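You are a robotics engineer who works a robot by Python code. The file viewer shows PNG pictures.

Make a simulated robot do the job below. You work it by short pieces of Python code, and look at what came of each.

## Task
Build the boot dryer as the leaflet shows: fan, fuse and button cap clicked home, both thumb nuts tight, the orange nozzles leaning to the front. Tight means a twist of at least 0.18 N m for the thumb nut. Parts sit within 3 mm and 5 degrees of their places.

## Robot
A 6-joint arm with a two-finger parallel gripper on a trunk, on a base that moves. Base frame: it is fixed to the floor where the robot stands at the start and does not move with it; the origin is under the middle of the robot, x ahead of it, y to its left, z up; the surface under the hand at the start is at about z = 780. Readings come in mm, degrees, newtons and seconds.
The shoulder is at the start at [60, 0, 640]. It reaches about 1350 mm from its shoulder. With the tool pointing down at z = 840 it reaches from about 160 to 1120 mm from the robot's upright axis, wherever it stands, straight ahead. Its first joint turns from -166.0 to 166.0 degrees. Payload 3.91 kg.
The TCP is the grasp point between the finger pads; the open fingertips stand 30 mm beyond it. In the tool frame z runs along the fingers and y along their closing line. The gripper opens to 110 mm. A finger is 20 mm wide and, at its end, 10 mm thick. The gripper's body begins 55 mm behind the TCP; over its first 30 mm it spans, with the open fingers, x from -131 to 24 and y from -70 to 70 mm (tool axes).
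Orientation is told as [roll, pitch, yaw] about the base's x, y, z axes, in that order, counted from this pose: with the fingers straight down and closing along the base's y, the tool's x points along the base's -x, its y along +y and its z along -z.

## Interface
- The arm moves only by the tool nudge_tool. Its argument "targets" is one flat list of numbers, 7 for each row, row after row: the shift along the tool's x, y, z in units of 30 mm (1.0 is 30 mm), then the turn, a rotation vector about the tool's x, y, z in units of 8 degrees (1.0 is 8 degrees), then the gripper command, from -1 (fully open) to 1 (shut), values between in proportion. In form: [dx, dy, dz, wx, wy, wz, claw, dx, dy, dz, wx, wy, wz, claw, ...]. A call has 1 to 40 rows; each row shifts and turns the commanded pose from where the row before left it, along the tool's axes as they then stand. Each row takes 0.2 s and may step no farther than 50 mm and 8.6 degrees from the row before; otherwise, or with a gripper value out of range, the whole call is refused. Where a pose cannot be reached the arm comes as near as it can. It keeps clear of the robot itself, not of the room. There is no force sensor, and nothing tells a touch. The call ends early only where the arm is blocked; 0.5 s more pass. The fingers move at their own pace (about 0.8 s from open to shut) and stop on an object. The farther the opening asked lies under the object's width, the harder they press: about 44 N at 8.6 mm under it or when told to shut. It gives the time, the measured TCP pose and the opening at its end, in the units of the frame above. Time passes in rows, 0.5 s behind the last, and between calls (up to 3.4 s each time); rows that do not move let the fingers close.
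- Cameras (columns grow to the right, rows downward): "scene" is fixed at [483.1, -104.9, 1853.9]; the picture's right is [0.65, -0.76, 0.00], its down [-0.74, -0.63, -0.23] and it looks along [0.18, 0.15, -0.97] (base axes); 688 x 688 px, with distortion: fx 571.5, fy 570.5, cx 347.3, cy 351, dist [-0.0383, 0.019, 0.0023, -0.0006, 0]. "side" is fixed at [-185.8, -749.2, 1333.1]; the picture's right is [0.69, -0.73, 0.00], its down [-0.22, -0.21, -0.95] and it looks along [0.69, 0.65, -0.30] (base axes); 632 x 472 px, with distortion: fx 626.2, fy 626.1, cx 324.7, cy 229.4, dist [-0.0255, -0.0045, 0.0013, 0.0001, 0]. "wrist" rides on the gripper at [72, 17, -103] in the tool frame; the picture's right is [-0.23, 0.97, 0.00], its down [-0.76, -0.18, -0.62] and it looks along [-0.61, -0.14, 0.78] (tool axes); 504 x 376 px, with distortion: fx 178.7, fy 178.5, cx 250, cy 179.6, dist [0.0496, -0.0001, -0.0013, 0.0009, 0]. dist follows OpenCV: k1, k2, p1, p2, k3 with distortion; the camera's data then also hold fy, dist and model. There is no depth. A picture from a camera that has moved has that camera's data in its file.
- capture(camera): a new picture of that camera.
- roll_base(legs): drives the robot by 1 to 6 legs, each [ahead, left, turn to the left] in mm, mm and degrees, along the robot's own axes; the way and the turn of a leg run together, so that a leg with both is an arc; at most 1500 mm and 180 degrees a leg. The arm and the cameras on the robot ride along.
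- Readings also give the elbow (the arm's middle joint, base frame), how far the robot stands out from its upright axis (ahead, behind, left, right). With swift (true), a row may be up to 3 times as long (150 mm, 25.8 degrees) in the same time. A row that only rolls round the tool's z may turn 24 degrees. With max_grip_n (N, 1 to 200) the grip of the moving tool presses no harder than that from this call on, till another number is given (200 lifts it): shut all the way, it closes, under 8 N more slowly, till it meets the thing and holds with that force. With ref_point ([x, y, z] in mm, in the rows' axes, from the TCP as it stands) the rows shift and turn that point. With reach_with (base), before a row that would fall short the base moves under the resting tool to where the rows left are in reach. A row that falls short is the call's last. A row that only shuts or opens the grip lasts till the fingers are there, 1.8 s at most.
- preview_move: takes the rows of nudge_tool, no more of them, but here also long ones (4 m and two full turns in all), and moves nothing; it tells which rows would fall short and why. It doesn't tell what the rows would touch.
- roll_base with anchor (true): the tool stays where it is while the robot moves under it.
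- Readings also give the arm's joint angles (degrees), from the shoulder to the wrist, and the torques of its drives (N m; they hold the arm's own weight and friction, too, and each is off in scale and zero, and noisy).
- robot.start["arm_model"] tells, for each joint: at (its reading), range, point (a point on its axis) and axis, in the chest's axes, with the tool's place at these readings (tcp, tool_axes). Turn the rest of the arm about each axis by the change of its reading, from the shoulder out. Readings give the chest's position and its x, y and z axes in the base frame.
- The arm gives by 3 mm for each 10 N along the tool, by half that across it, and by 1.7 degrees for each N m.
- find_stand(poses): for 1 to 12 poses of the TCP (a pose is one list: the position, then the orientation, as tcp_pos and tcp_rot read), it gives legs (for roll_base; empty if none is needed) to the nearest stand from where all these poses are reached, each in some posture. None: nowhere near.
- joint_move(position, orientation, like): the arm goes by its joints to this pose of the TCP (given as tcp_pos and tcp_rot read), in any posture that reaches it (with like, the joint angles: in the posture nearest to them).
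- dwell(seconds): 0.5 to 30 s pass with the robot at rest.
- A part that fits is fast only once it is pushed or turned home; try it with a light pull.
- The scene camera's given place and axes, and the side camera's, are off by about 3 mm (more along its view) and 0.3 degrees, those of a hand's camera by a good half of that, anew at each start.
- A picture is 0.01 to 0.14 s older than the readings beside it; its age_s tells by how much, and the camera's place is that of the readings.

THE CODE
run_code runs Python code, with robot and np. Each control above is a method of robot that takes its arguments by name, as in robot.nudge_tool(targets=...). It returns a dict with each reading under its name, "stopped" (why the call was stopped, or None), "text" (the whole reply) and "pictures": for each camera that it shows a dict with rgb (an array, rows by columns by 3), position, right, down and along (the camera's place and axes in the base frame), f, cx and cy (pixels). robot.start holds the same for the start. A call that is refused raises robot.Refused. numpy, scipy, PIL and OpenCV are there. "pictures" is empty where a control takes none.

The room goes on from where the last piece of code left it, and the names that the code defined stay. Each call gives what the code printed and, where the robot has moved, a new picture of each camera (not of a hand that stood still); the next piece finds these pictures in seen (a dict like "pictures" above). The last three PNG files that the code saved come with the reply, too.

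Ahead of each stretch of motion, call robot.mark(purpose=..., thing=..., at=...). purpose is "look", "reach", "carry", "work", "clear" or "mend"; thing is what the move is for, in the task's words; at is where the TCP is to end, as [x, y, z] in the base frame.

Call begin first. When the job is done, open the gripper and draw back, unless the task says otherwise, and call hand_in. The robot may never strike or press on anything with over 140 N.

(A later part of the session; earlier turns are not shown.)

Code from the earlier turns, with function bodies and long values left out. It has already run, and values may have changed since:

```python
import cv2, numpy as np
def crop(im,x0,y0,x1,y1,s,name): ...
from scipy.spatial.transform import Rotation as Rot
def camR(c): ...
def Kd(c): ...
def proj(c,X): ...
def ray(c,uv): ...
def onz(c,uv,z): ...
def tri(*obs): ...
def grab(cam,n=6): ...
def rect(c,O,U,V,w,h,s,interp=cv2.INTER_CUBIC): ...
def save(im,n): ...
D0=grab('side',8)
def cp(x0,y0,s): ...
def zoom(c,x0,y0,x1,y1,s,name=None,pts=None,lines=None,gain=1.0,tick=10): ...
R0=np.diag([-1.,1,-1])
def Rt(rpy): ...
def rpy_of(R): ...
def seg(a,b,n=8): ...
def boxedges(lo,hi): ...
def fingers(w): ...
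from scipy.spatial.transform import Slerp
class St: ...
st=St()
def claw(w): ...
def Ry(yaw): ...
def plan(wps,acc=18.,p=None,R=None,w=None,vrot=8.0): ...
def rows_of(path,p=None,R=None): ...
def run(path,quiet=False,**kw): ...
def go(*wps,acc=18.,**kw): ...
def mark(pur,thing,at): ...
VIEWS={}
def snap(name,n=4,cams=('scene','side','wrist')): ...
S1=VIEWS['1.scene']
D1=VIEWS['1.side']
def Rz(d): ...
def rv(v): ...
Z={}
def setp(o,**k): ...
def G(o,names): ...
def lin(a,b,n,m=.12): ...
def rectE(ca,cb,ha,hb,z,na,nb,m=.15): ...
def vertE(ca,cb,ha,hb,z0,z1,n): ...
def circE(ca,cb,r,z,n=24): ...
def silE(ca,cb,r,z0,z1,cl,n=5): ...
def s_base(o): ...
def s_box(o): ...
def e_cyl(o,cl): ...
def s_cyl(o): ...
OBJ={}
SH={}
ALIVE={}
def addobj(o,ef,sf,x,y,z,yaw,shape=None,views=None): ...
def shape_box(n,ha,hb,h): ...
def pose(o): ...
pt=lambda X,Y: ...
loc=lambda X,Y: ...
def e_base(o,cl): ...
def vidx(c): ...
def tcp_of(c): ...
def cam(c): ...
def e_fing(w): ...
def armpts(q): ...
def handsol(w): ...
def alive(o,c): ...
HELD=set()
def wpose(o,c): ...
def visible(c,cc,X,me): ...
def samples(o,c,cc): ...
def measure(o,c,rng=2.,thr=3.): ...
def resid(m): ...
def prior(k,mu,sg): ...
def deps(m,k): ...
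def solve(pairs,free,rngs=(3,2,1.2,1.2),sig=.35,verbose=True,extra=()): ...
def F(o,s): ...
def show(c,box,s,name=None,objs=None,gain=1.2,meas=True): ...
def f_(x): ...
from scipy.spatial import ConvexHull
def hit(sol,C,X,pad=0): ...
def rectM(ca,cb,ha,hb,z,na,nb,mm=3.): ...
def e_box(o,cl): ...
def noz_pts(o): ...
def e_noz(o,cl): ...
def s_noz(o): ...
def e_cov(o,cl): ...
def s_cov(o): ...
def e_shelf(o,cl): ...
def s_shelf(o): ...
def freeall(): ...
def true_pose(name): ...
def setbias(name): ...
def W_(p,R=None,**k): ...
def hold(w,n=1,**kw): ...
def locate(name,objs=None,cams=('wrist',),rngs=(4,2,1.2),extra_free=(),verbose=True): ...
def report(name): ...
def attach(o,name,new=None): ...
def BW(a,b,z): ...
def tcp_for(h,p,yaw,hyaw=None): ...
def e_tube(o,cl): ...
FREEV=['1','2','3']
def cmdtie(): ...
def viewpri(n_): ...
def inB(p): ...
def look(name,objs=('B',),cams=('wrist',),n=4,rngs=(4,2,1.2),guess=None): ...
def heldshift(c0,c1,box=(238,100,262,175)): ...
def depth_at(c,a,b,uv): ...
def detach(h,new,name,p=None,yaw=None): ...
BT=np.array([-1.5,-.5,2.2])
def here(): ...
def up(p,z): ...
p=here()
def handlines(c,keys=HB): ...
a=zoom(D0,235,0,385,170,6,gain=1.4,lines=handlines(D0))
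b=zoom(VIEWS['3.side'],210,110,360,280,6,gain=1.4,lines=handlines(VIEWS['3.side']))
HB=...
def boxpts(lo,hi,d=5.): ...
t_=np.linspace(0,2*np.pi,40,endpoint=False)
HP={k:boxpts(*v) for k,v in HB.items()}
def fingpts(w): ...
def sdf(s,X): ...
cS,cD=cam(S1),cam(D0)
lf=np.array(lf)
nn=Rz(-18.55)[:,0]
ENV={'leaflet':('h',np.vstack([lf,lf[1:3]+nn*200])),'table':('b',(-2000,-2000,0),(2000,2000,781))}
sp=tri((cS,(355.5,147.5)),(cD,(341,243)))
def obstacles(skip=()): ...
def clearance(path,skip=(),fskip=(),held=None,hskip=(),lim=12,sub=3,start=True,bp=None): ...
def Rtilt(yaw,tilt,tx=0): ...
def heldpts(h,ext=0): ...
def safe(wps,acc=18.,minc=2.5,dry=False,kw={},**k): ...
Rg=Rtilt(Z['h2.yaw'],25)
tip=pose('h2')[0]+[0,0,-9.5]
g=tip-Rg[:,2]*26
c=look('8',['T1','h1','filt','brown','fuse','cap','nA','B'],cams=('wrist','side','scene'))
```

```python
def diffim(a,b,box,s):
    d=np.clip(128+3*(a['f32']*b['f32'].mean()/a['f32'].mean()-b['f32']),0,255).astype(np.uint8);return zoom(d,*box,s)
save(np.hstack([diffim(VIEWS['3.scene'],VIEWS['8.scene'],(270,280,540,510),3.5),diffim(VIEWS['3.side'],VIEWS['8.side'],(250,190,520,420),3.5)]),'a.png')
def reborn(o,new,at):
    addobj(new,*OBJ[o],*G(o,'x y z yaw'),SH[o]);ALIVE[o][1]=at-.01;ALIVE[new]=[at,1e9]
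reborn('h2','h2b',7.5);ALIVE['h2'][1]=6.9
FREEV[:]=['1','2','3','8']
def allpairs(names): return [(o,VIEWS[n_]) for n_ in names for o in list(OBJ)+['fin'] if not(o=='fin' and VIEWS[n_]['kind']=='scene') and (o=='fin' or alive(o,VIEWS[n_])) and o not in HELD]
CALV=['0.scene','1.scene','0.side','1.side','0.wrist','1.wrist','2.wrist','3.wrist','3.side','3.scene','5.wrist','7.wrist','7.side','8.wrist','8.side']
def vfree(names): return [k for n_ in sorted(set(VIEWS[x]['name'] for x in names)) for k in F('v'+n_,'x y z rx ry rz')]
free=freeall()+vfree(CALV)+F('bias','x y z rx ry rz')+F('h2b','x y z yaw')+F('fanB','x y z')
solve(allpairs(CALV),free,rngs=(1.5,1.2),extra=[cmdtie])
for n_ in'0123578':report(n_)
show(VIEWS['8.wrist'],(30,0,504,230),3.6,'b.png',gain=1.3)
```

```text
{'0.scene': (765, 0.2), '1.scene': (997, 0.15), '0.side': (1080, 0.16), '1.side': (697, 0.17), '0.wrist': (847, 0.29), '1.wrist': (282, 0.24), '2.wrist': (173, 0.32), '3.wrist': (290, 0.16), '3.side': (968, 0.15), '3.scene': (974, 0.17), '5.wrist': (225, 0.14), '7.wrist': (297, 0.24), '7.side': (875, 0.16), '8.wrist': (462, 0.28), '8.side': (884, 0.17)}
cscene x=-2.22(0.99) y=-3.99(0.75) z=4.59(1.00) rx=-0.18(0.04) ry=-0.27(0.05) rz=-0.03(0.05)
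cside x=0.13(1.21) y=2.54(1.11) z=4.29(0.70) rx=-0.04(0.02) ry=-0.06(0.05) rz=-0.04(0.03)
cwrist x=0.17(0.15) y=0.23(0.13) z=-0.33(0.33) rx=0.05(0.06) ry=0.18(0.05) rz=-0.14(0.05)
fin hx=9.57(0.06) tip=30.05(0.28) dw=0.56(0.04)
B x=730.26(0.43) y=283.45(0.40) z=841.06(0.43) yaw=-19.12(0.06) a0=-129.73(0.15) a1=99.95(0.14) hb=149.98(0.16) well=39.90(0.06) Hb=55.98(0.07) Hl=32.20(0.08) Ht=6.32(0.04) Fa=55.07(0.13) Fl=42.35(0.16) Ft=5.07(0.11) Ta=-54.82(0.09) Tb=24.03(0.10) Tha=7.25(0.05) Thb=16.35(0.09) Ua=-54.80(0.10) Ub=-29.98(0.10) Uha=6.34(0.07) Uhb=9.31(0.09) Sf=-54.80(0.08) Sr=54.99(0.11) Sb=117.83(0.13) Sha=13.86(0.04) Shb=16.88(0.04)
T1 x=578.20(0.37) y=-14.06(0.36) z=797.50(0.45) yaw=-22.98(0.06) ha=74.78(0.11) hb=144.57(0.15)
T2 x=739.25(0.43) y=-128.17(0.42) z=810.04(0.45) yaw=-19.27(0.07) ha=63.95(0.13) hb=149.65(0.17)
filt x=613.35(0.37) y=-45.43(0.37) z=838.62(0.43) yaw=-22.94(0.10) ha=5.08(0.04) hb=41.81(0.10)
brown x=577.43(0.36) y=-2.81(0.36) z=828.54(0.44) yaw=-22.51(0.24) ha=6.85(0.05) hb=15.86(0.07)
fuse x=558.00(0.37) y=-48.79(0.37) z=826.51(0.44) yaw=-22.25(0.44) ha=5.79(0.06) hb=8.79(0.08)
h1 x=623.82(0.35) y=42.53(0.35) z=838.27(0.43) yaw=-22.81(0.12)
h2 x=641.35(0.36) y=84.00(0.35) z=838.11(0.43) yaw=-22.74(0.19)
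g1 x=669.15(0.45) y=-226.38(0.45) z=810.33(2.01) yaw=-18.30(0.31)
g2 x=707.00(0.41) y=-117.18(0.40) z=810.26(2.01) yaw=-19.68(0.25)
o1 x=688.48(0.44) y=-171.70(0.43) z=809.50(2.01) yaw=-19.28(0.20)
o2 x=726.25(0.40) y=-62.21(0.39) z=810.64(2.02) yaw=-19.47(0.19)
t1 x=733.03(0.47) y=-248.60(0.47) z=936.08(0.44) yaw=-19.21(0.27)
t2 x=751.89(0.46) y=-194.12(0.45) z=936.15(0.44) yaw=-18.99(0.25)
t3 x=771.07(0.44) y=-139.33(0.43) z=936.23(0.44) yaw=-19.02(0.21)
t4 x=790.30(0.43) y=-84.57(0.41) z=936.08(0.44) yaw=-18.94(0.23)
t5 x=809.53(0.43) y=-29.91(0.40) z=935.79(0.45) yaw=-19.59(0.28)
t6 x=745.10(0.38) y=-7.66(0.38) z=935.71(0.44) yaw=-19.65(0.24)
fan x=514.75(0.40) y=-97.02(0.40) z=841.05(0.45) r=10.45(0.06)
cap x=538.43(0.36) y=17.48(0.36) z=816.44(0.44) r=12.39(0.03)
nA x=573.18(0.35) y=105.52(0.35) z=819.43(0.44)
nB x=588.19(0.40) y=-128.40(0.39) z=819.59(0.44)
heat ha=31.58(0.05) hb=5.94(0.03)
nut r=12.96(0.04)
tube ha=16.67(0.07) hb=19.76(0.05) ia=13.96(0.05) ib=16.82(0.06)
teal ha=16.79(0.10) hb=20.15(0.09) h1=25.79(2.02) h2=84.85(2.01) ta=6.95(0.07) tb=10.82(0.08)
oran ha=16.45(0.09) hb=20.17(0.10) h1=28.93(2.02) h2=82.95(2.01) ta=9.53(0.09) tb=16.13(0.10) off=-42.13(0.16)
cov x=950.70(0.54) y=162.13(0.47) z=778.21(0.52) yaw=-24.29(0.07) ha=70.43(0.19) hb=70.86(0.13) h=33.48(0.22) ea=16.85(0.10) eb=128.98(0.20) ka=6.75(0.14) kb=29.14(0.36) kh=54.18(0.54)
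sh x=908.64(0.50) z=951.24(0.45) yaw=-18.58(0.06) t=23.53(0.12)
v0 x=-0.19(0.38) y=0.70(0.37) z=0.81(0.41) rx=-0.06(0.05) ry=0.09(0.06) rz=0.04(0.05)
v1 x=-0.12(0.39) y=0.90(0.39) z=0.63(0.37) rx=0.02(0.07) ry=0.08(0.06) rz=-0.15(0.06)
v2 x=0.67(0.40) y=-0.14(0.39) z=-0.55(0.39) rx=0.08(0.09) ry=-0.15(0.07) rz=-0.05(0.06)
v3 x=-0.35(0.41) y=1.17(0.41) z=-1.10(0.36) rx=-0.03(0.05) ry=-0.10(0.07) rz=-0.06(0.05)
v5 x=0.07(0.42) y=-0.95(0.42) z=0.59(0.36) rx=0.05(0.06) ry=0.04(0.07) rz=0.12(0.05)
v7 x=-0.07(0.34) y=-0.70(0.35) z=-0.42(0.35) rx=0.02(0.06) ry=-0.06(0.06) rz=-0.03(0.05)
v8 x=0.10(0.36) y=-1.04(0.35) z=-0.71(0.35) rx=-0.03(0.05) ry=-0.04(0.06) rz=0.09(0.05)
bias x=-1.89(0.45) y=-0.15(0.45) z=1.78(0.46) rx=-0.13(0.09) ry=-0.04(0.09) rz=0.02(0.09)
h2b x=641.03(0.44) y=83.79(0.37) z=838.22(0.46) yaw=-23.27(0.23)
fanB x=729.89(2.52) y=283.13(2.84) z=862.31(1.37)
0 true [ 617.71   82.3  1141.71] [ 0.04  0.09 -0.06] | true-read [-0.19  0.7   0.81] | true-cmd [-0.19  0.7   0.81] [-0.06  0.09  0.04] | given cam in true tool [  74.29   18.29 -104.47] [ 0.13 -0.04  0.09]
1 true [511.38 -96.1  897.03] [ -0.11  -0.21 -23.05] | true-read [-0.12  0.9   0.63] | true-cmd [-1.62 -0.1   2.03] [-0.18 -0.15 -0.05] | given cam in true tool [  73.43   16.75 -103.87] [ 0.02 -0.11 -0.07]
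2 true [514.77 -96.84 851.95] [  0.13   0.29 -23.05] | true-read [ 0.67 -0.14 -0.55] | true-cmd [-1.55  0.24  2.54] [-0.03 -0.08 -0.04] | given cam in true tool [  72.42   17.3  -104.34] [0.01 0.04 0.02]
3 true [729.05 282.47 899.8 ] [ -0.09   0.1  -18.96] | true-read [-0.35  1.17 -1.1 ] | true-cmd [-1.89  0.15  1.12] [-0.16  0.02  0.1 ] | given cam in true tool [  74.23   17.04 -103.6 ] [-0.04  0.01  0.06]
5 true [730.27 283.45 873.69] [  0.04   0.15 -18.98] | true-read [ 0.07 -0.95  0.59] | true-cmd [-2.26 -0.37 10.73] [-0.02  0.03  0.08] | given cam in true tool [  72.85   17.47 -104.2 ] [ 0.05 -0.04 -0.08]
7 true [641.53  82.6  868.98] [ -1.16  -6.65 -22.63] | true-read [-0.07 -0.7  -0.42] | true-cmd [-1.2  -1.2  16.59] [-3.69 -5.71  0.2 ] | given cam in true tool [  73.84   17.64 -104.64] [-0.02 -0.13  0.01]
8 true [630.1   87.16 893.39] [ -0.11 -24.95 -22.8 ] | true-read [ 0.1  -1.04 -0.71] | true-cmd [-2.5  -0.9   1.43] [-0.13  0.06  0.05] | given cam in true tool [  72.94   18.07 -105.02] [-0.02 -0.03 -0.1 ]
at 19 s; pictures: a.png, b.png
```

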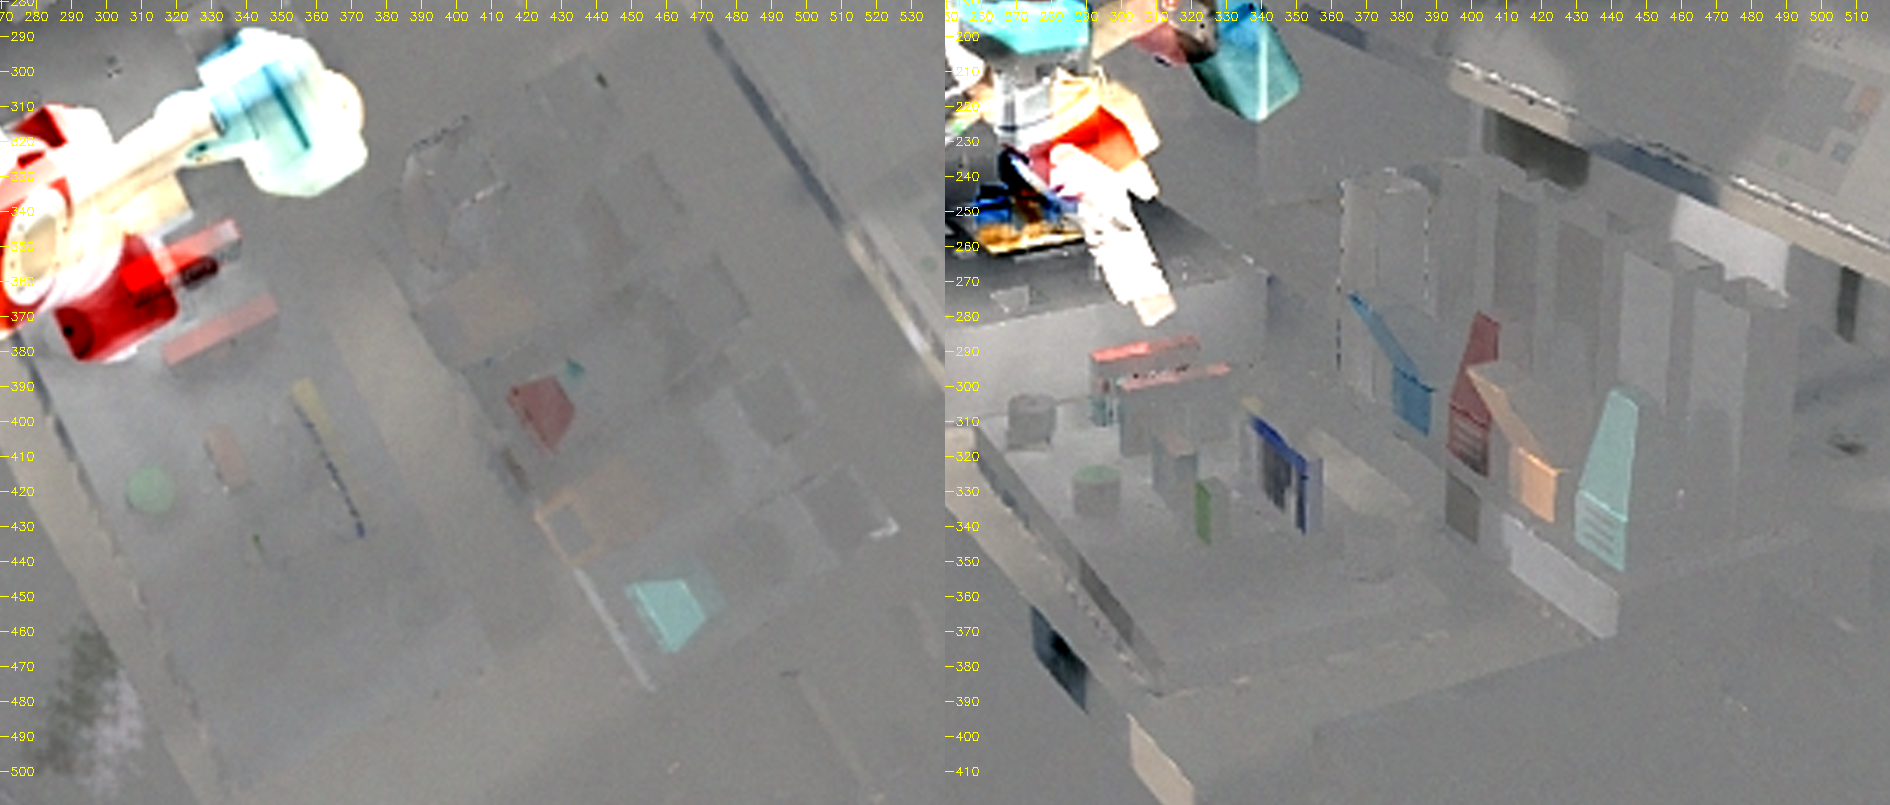

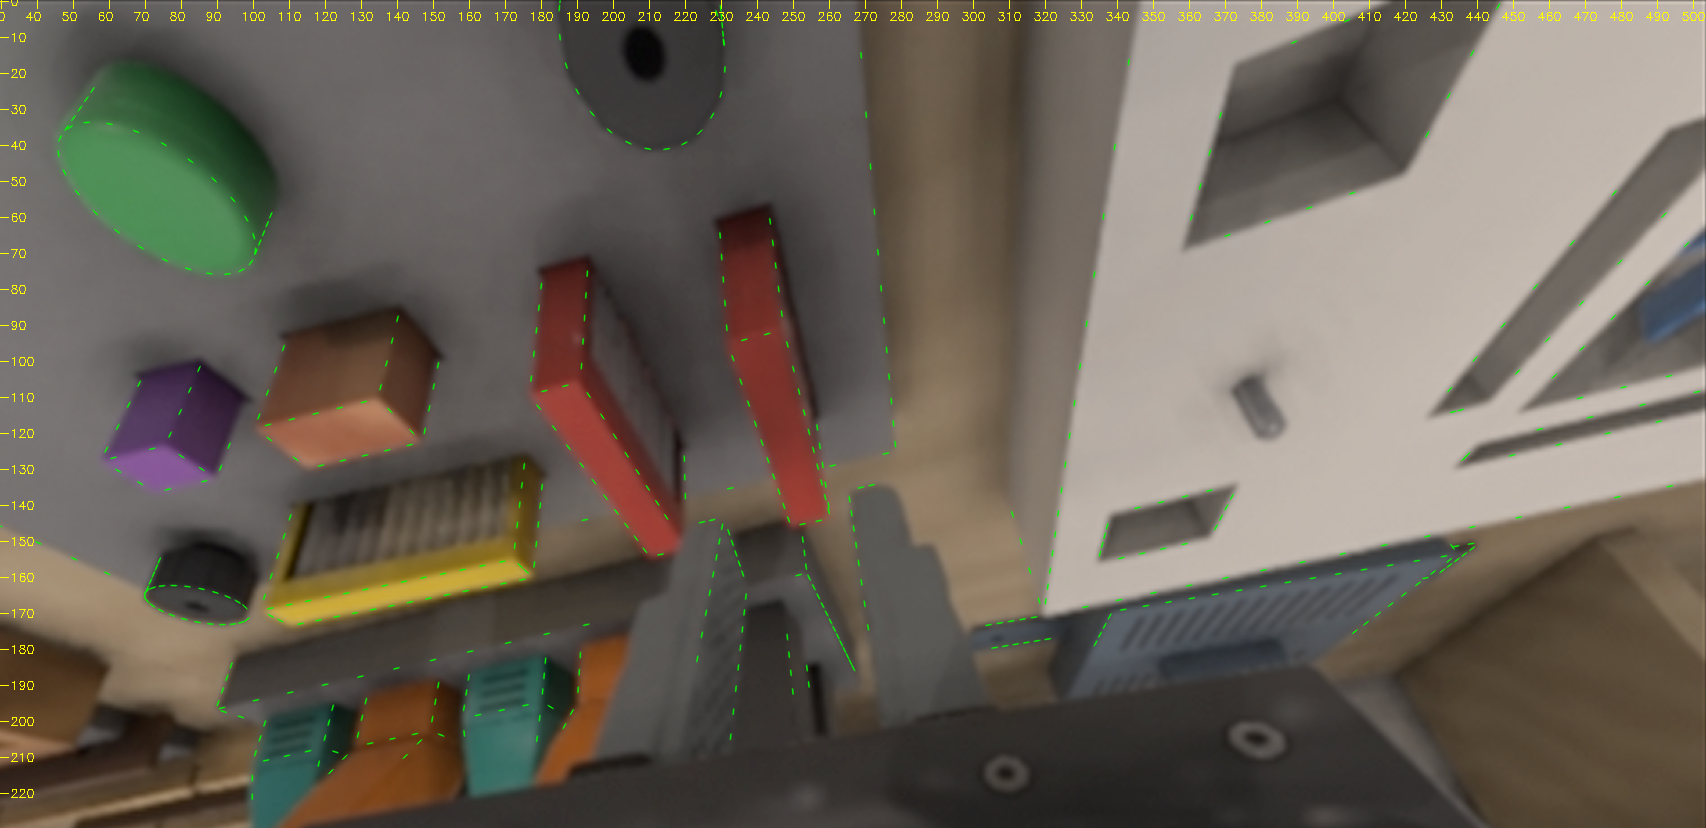

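```python
setbias('8');BT=np.array([-2.2,-.6,1.8]);BB=np.array([-2.2,-.3,1.7]);st.bp=np.array([-2.4,-.8,1.8])
Rg=Rtilt(-22.9,25);g=pose('h2b')[0]+[0,0,-9.5]-Rg[:,2]*26
mark('reach','heater',g)
safe([W_(g,Rg,v=22)])
hold(0)
c=look('9',['T1','h1','filt','brown','fuse','cap','nA','B'],cams=('wrist','side'))
h=attach('h2b','9','hH')
def fitheld(h,name,free='x y yaw rx ry',cams=('wrist',),rngs=(2,1.2),sg=dict(x=1,y=.4,z=.5,yaw=.5,rx=.5,ry=.7)):
    for a in free.split():prior(h+'.'+a,Z[h+'.'+a],sg[a])
    solve([(h,VIEWS[name+'.'+k]) for k in cams],F(h,free),rngs=rngs)
fitheld(h,'9')
show(c,(150,20,350,220),6,'a.png',gain=1.4)
```

```text
bias [-2.5  -0.9   1.43] [-0.13  0.06  0.05]
clear {('fing', 'h2b'): (7.7, 2)}
t 20.4 rows 4 tcp [630.2, 88.8, 852.1] [-0.1, -24.9, -22.9] w 27.6 err [-3.1 -0.1  1.6] [-0.17  0.18  0.01] tq [1.91, -24.15, -0.32, -15.34, -0.09, -0.85, 0.06] 
t 20.9 rows 1 tcp [630.3, 88.4, 851.7] [-0.2, -24.9, -22.9] w 10.6 err [-3.  -0.5  1.2] [-0.25  0.22 -0.03] tq [1.61, -23.75, 0.45, -16.7, -0.13, -0.69, 0.12] 
9 true [630.49  88.14 852.13] [ -0.16 -24.87 -22.79] inB [ -30.28 -217.22   11.06] true-cmd [-2.82 -0.72  1.65] true-read [ 0.2 -0.3  0.4] n 236 res 0.33
hH in hand [  4.49   0.12 -17.42] -0.46 [-5.000e-02  2.487e+01  1.000e-02]
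{'9.wrist': (15, 0.36)}
hH x=4.70(0.34) y=0.03(0.17) yaw=-0.48(0.31) rx=-0.17(0.39) ry=25.08(0.62)
at 21 s; pictures: scene, wrist, side, a.png
```

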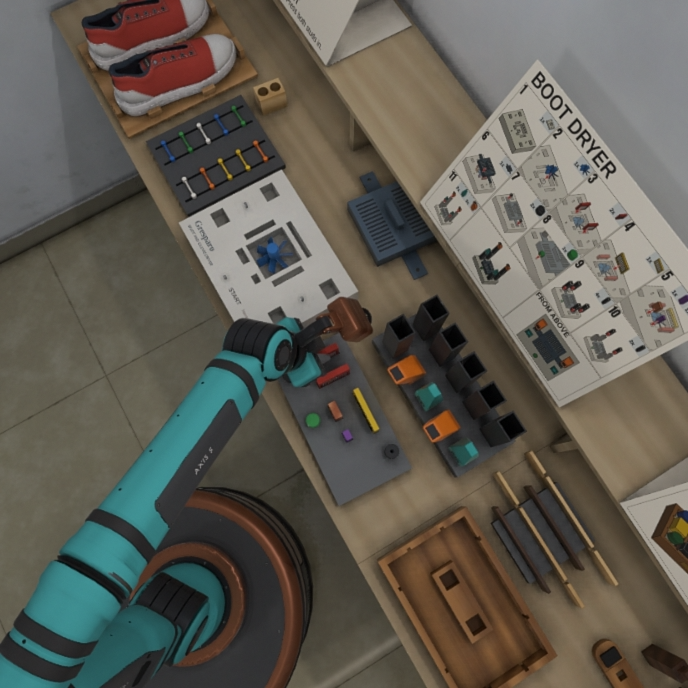

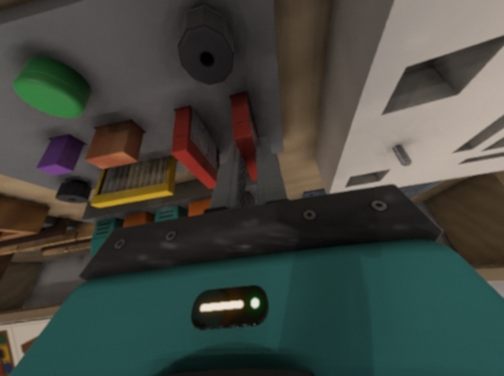

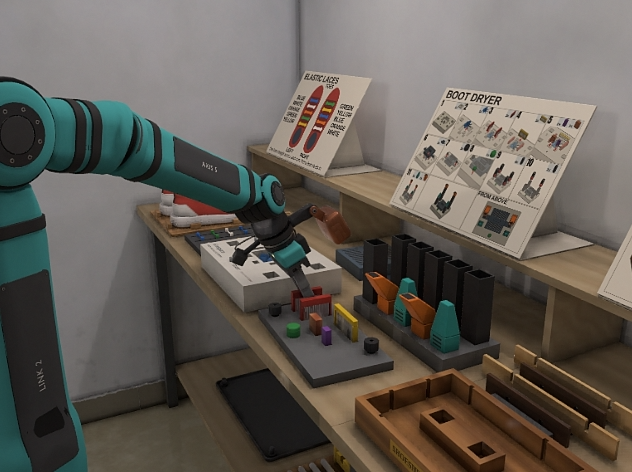

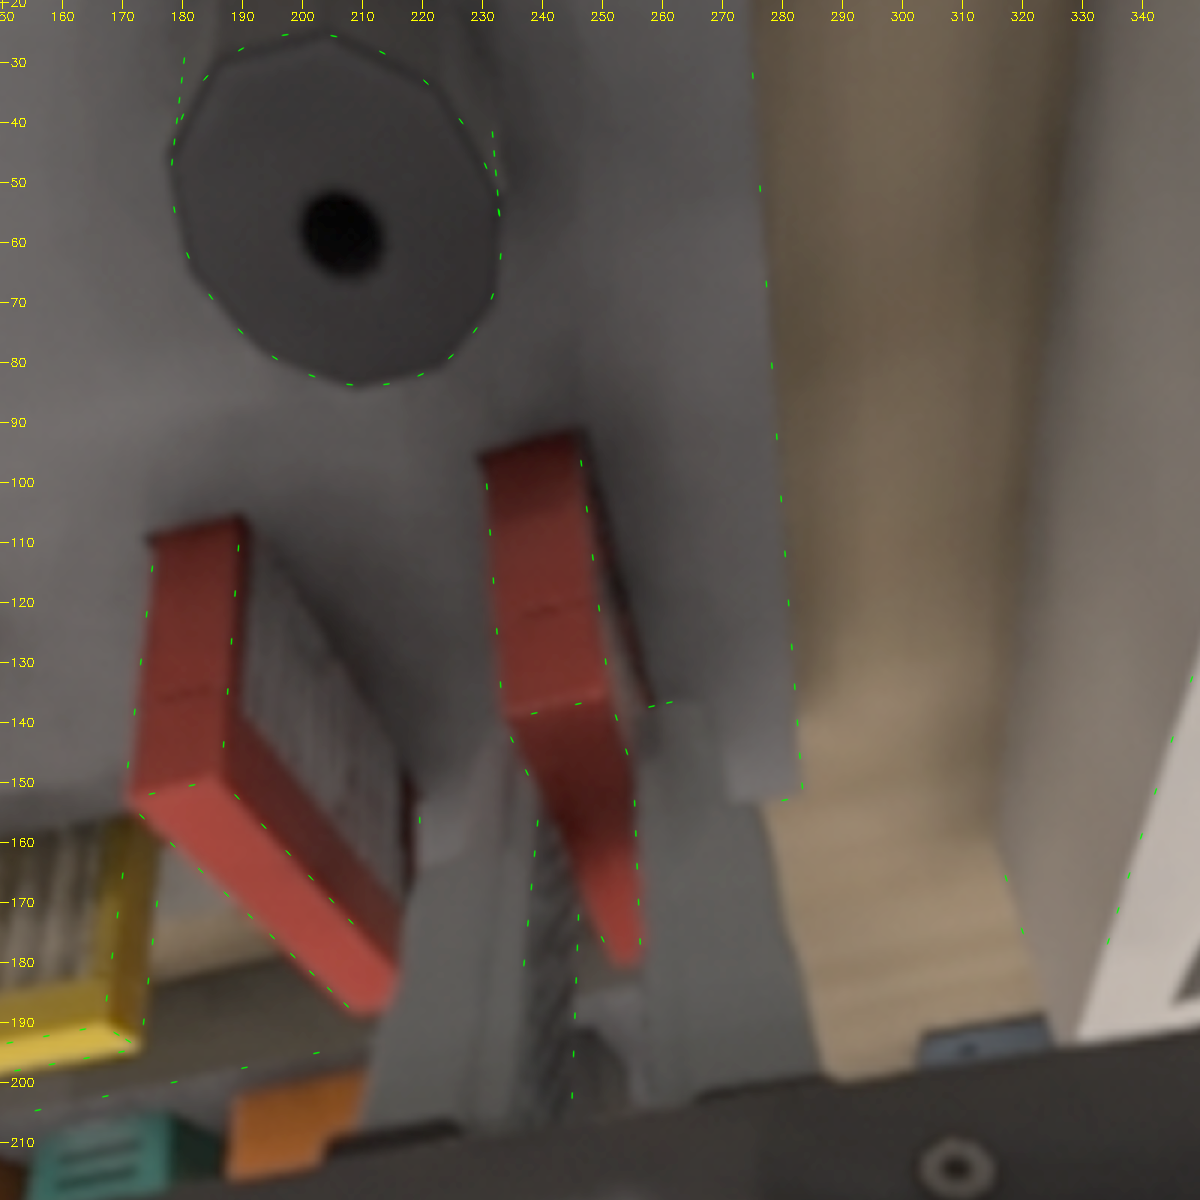

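```python
setp('hH',yaw=-.15,rx=0,ry=24.9,x=4.6,y=0.03)
def carry(h,top,yaw,zc,lift=20,thing='',ext=16,hskip=(),r1=40,r2=30,v2=25,bp=None,dry=False,via=None,**k):
    tp,tR=tcp_for(h,top,yaw);p=here();R_=st.bR@st.R
    w1=[W_(p+[0,0,lift],v=14),W_(up(p,zc),r=r1)]
    old=st.bp.copy();st.bp=(BB if bp is None else bp).copy()
    w2=([W_(q,R,r=rr) for q,R,rr in via] if via else [])+[W_(up(tp,zc),tR,r=r2),W_(tp,v=v2)]
    if not dry:mark('carry',thing,tp)
    try: return safe(w1+w2,held=heldpts(h,ext),hskip=hskip,dry=dry,**k)
    finally:
        if dry:st.bp=old
BYAW=Z['B.yaw']
carry('hH',BW(0,56,62),BYAW,950,thing='heater',hskip=('T1',))
c=look('10',cams=('wrist','side','scene'))
fitheld('hH','10')
def heldinB(h,name,pts):
    p,R=wpose(h,VIEWS[name+'.wrist']);print(h,'in base:',[inB(p+R@np.array(q,float)).round(2).tolist() for q in pts],'rot',np.degrees(Rot.from_matrix(pose('B')[1].T@R).as_rotvec()).round(2))
heldinB('hH','10',[(0,0,0),(0,0,-50)])
show(c,(150,20,350,220),6,'a.png',gain=1.4);show(VIEWS['10.side'],(225,200,305,270),13,'b.png')
```

```text
clear {('held', 'table'): (3.0, 0), ('held', 'B'): (5.0, 11)}
t 23.8 rows 12 tcp [736.0, 340.3, 914.7] [0.0, -25.1, -19.0] w 10.6 err [-3.9 -0.1 -0.5] [-0.13 -0.15  0.04] tq [1.62, -45.65, 0.11, -15.58, -0.22, -0.45, 0.05] 
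10 true [736.26 339.73 915.36] [ 2.000e-02 -2.508e+01 -1.906e+01] inB [-12.77  55.14  74.29] true-cmd [-3.66 -0.66  0.13] true-read [ 0.3 -0.6  0.7] n 165 res 0.17
{'10.wrist': (16, 0.28)}
hH x=4.64(0.30) y=0.19(0.16) yaw=-0.06(0.31) rx=-0.02(0.34) ry=25.12(0.59)
hH in base: [[-1.18, 55.35, 60.49], [-1.21, 55.38, 10.49]] rot [0.03 0.04 0.01]
at 24 s; pictures: scene, wrist, side, a.png, b.png
```

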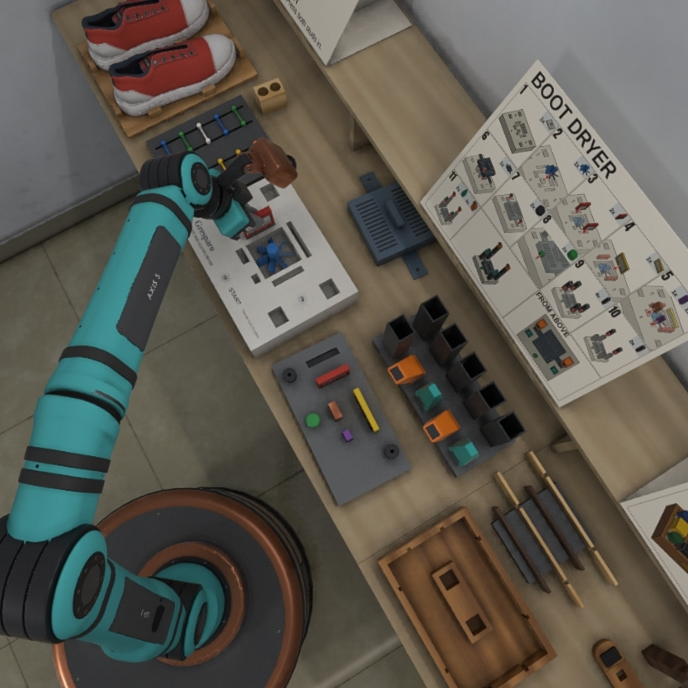

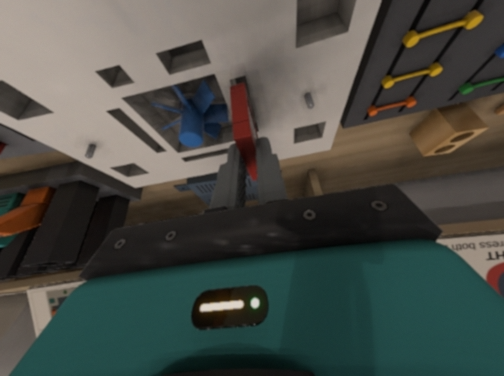

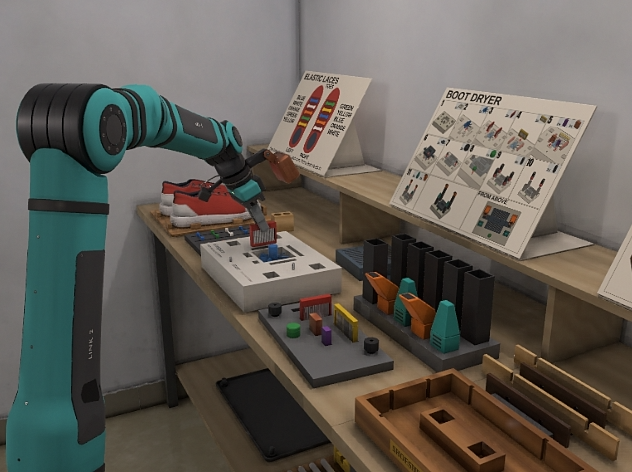

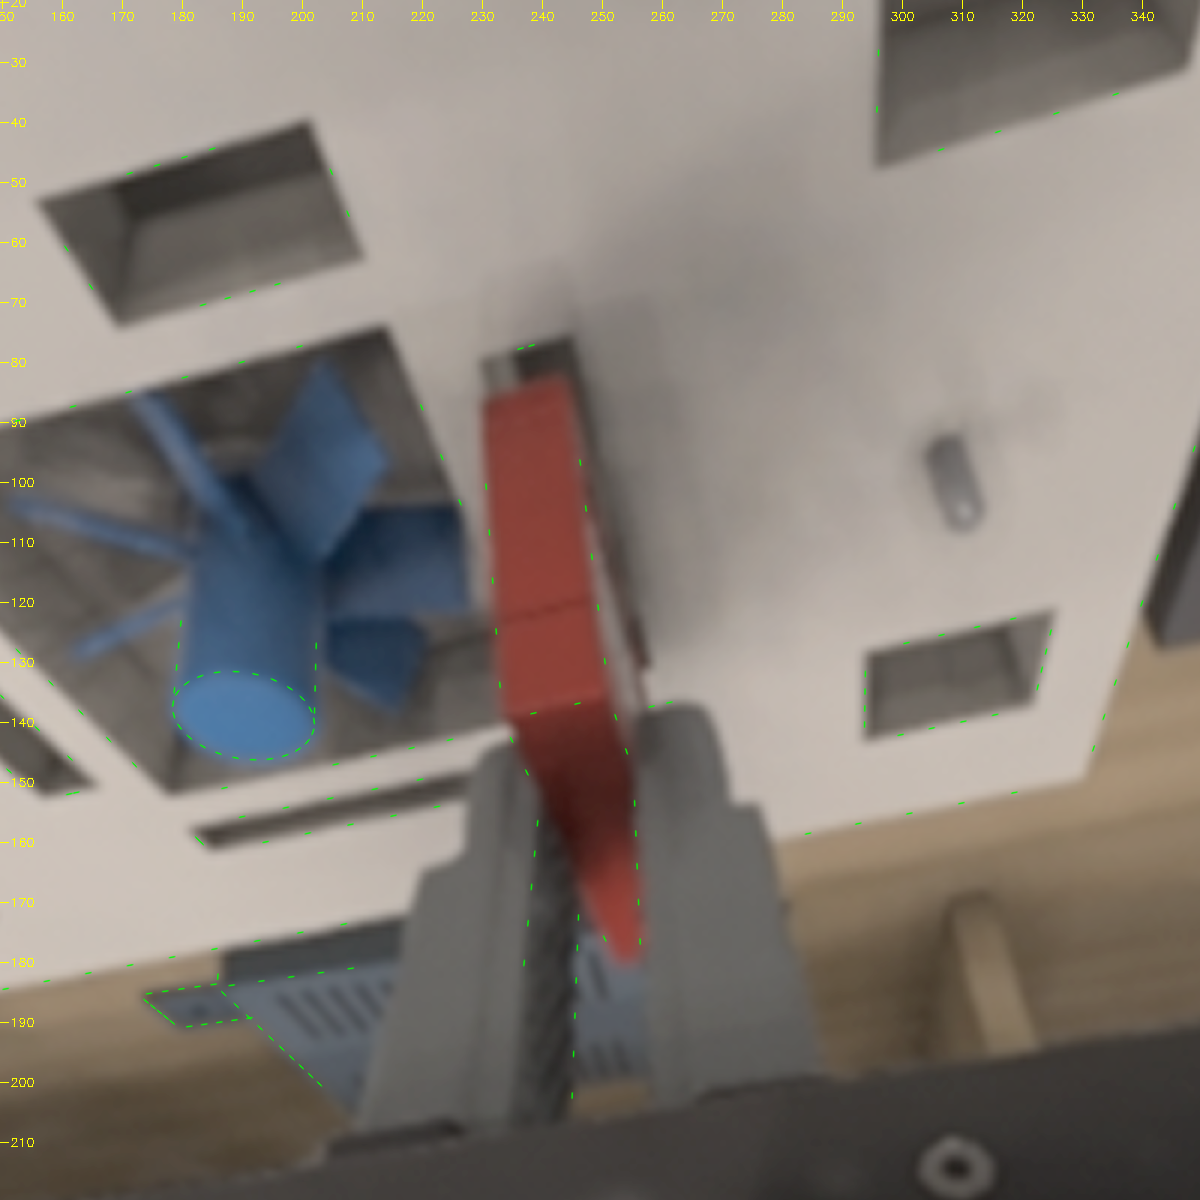

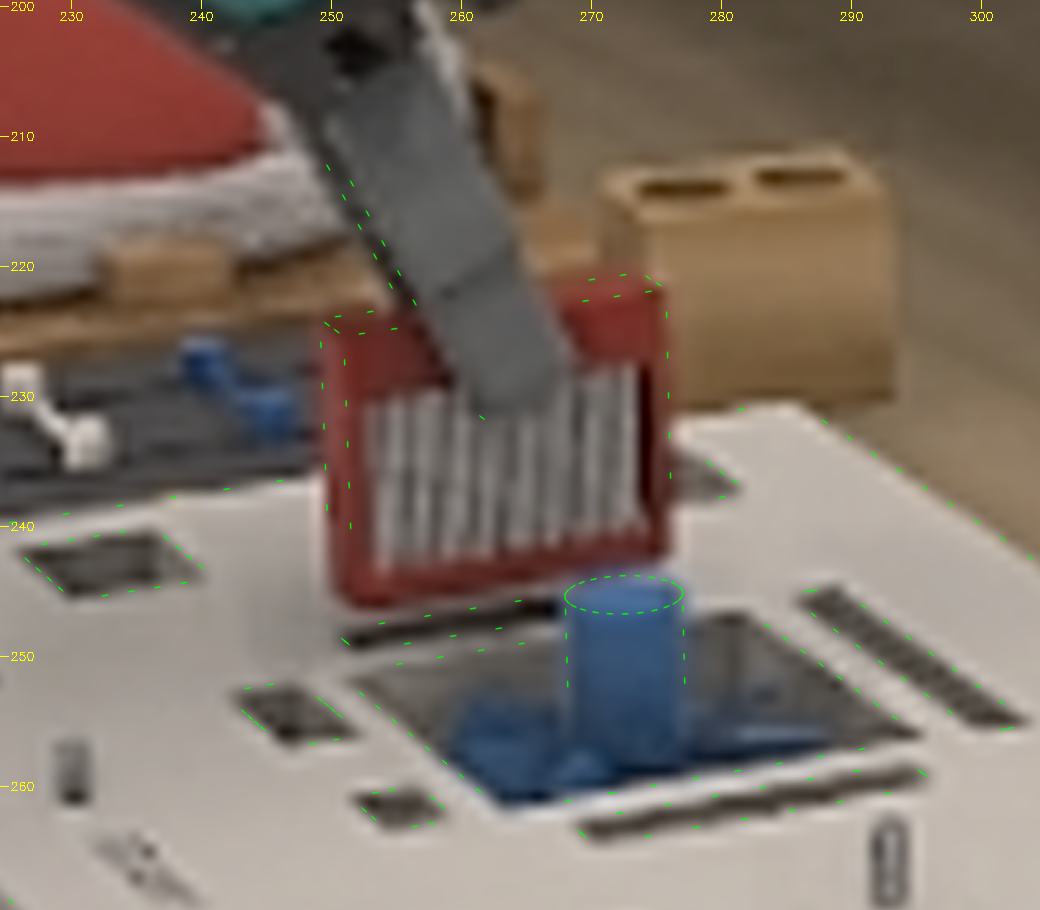

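```python
def lower(h,name,a,b,zs,thing,yaw=None,v=(6,9),pur='carry',quiet=False):
    """from the hover seen in view name: centre while going down through heights zs (of the held thing's origin over the base top)"""
    setbias(name);yaw=Z['B.yaw'] if yaw is None else yaw;w=[]
    for z,vv in zip(zs,v):
        tp,tR=tcp_for(h,BW(a,b,z),yaw);w.append(W_(tp,tR,v=vv))
    mark(pur,thing,tp);return go(*w,quiet=quiet)
lower('hH','10',.2,56.1,[55,44],'heater',v=(4,6))
c=look('11');heldinB('hH','11',[(0,0,0)])
if inB(wpose('hH',c)[0])[2]<46.5:
    tp,tR=tcp_for('hH',BW(.2,56.1,23.5),BYAW);mark('carry','heater',tp);go(W_(tp,tR,v=10))
    c=look('12');heldinB('hH','12',[(0,0,0)]);fitheld('hH','12','x z y ry')
show(c,(150,20,350,220),5,'a.png',gain=1.4)
```

```text
bias [-3.66 -0.66  0.13] [-0.11 -0.15 -0.01]
t 25.0 rows 4 tcp [738.1, 340.6, 900.4] [0.0, -25.1, -19.0] w 10.6 err [-3.4 -0.1  1.7] [-0.09 -0.13  0.06] tq [0.74, -45.59, 0.84, -15.91, -0.33, -0.6, 0.12] 
11 true [737.84 339.93 900.06] [ -0.03 -25.04 -19.01] inB [-11.34  55.85  59.  ] true-cmd [-3.62 -0.72  1.33] true-read [-0.3 -0.7 -0.3] n 158 res 0.17
hH in base: [[0.23, 56.06, 45.19]] rot [-0.02  0.09  0.04]
t 26.1 rows 3 tcp [738.7, 342.2, 879.9] [-0.1, -24.8, -18.9] w 10.6 err [-2.8  1.5  1.7] [-0.08  0.19  0.11] tq [1.87, -46.67, 0.33, -16.16, -0.2, -0.23, 0.0] 
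12 true [738.39 340.03 879.36] [ 1.000e-02 -2.495e+01 -1.903e+01] inB [-10.86  56.13  38.29] true-cmd [-3.07 -0.62  1.13] true-read [-0.3 -2.2 -0.5] n 156 res 0.16
hH in base: [[0.7, 56.34, 24.46]] rot [0.02 0.17 0.04]
{'12.wrist': (12, 0.24)}
hH x=4.60(0.35) z=-17.51(0.47) y=0.18(0.13) ry=25.33(0.59)
at 26 s; pictures: scene, wrist, side, a.png
```

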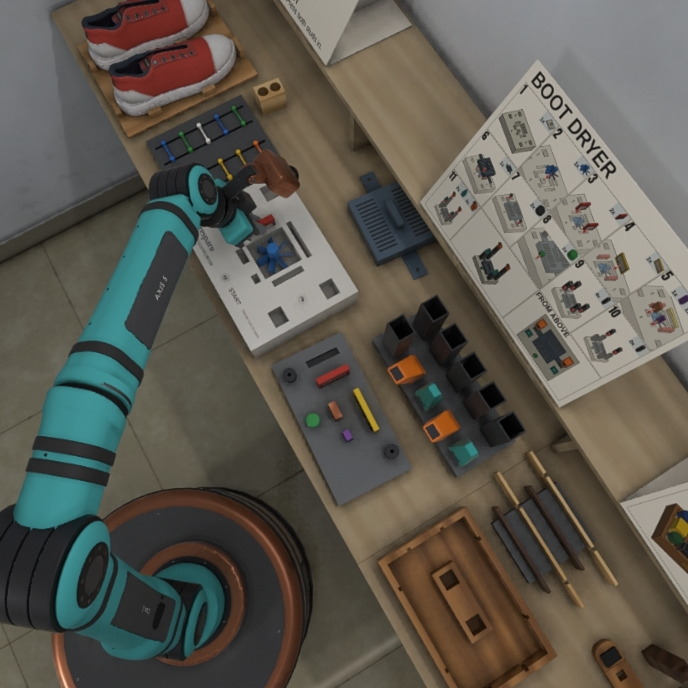

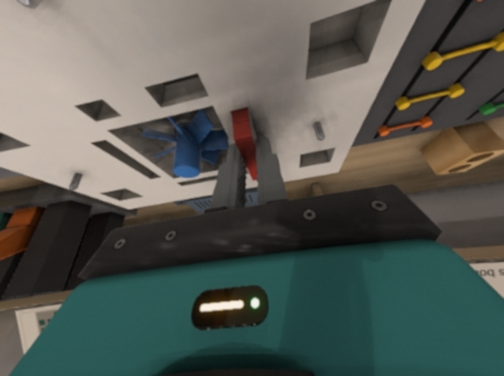

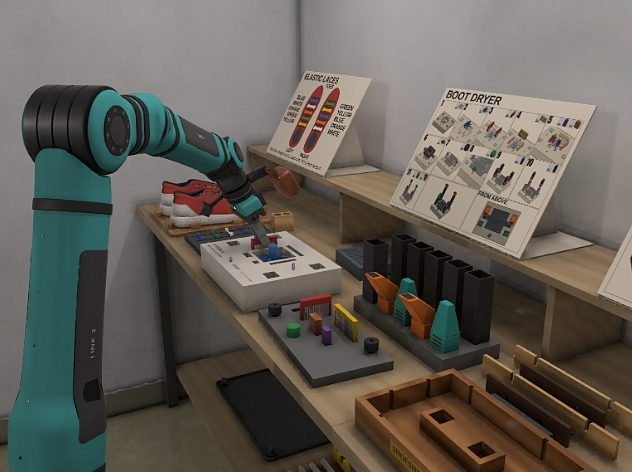

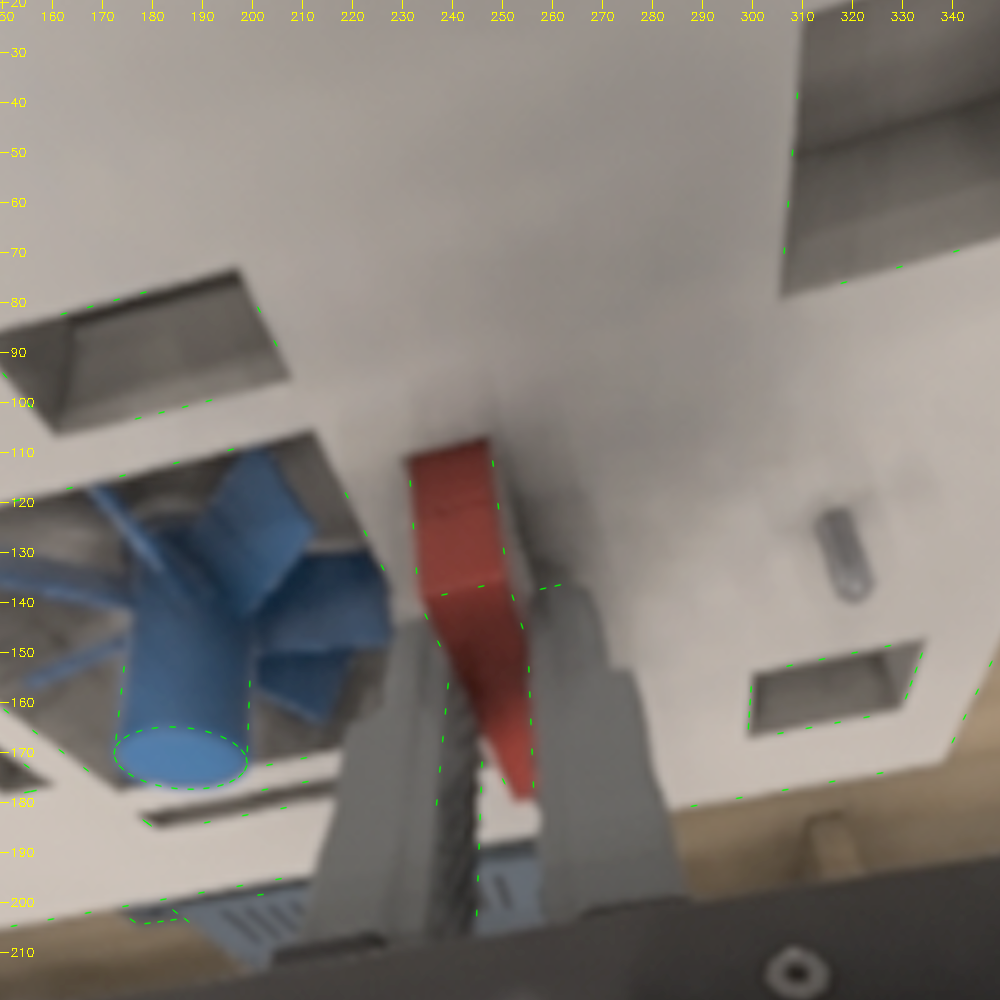

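```python
tp,tR=tcp_for('hH',BW(-.1,56.,19.5),BYAW);mark('carry','heater',tp);go(W_(tp,tR,v=5))
c=look('13');fitheld('hH','13','x z y ry');heldinB('hH','13',[(0,0,0)])
```

```text
t 26.6 rows 2 tcp [738.5, 342.2, 879.8] [0.1, -25.0, -19.0] w 10.6 err [-2.6  1.5  5.5] [0.09 0.14 0.1 ] tq [0.71, -38.39, 0.1, -12.07, 0.3, -0.25, 0.29] 
13 true [737.88 339.77 878.78] [  0.04 -25.04 -19.02] inB [-11.25  55.71  37.71] true-cmd [-3.22 -0.92  4.49] true-read [-0.6 -2.4 -1. ] n 154 res 0.17
{'13.wrist': (12, 0.13)}
hH x=4.60(0.35) z=-17.59(0.47) y=0.18(0.12) ry=25.53(0.58)
hH in base: [[0.36, 55.93, 23.72]] rot [0.04 0.49 0.06]
at 27 s; pictures: scene, wrist, side
```

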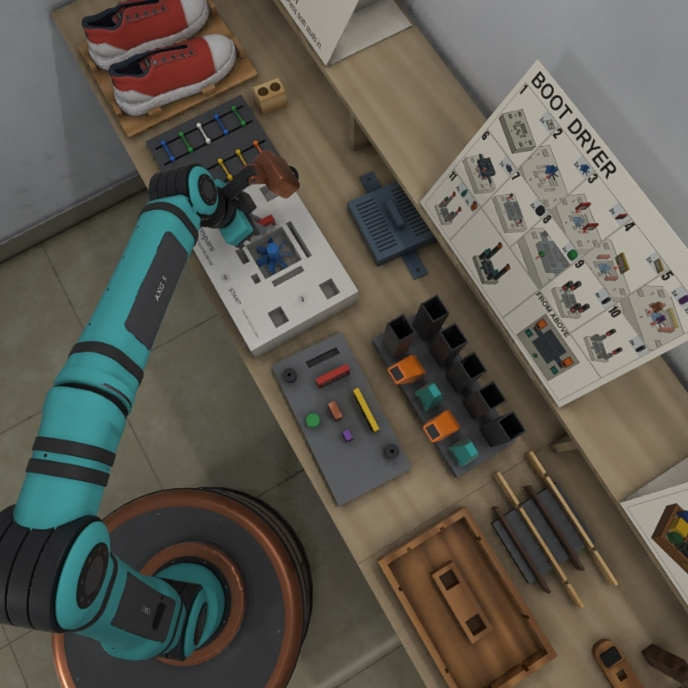

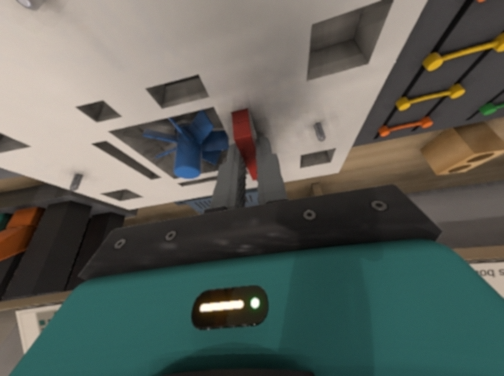

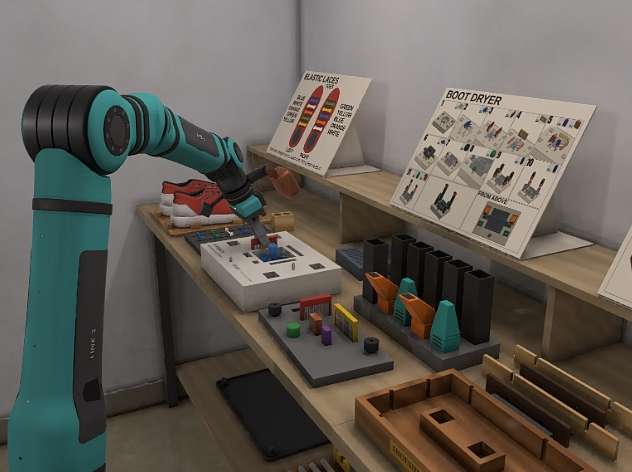

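```python
detach('hH','hL','13',p=BW(0,56,23.9),yaw=BYAW)
def fetch(g,Rg,w,zc,thing,wopen,prev,bp,r1=30,r2=30,v=25,lift=None,via=None,close=0,dry=False,ckw={},**k):
    p=here();w1=([W_(p+lift,v=25,r=10)] if lift is not None else [])+[W_(up(p+(lift if lift is not None else 0),zc),r=r1)]
    old=(st.bp.copy(),st.w);st.bp=np.array(bp,float);st.w=wopen
    w2=([W_(q,R,r=rr,w=w) for q,R,rr in via] if via else [])+[W_(up(g,zc),Rg,w=w,r=r2),W_(g,v=v)]
    path=plan(w1+w2);cl=clearance(path,**k);print('clear',cl,len(path))
    bad=cl and min(x[0] for x in cl.values())<2.5
    if dry or bad:
        st.bp,st.w=old
        if bad and not dry:raise RuntimeError('too close')
        return path
    mark('clear',prev,up(p,zc));hold(wopen,quiet=True)
    mark('reach',thing,g);run(path)
    if close is not None:hold(close,**ckw)
Rg=Rtilt(-22.85,25);g=pose('h1')[0]+[0,0,-9.5]-Rg[:,2]*26
st.bR=rv((-.1,.05,.05))
fetch(g,Rg,28,920,'heater',26,'heater',(-2.7,-.6,1.7))
c=look('14',['T1','filt','brown','fuse','cap','nA','B'])
h=attach('h1','14','h1H');fitheld(h,'14')
BB=np.array([-3.3,-.6,.6]);setp(h,yaw=0,rx=0)
carry(h,BW(0,-56,60),BYAW,945,thing='heater',hskip=('T1','table'))
c=look('15',cams=('wrist','side'));fitheld(h,'15');heldinB(h,'15',[(0,0,0),(0,0,-50)])
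show(c,(150,20,350,220),5,'a.png',gain=1.4)
```

```text
clear {('fing', 'B'): (6.2, 0), ('fing', 'hL'): (6.2, 1), ('fing', 'h1'): (8.0, 12)} 13
t 30.9 rows 13 tcp [614.4, 46.1, 852.5] [0.2, -24.8, -22.6] w 27.8 err [-2.  -1.3  1.9] [0.14 0.16 0.38] tq [1.7, -20.36, 0.71, -15.78, -0.21, -0.63, 0.02] 
t 31.4 rows 1 tcp [613.7, 46.4, 852.3] [0.2, -24.8, -22.6] w 10.8 err [-2.7 -1.   1.7] [0.14 0.16 0.38] tq [1.54, -19.53, 0.42, -14.38, -0.16, -0.76, 0.02] 
14 true [613.44  46.59 852.3 ] [  0.07 -24.78 -22.57] inB [ -32.77 -262.06   11.23] true-cmd [-2.95 -0.81  1.66] true-read [-0.3  0.2 -0. ] n 178 res 0.32
h1H in hand [  4.23   0.21 -17.4 ] -0.3 [-0.18 24.78  0.04]
{'14.wrist': (16, 0.29)}
h1H x=4.49(0.33) y=0.14(0.17) yaw=-0.50(0.33) rx=-0.19(0.39) ry=24.81(0.62)
clear {('held', 'B'): (3.0, 10)}
t 34.6 rows 11 tcp [701.5, 234.5, 915.0] [0.0, -24.7, -18.8] w 10.8 err [-2.9 -0.2  0.6] [-0.07  0.15  0.37] tq [1.81, -37.07, 0.4, -15.72, -0.13, -0.62, -0.07] 
15 true [701.55 235.16 915.08] [ 2.000e-02 -2.477e+01 -1.881e+01] inB [-11.3  -55.03  74.02] true-cmd [-2.86  0.42  0.71] true-read [0.1 0.7 0.1] n 150 res 0.16
{'15.wrist': (15, 0.27)}
h1H x=4.52(0.31) y=0.28(0.16) yaw=0.01(0.31) rx=0.08(0.36) ry=24.72(0.60)
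h1H in base: [[0.09, -54.68, 60.11], [0.13, -54.6, 10.11]] rot [ 0.09 -0.04  0.35]
at 35 s; pictures: scene, wrist, side, a.png
```

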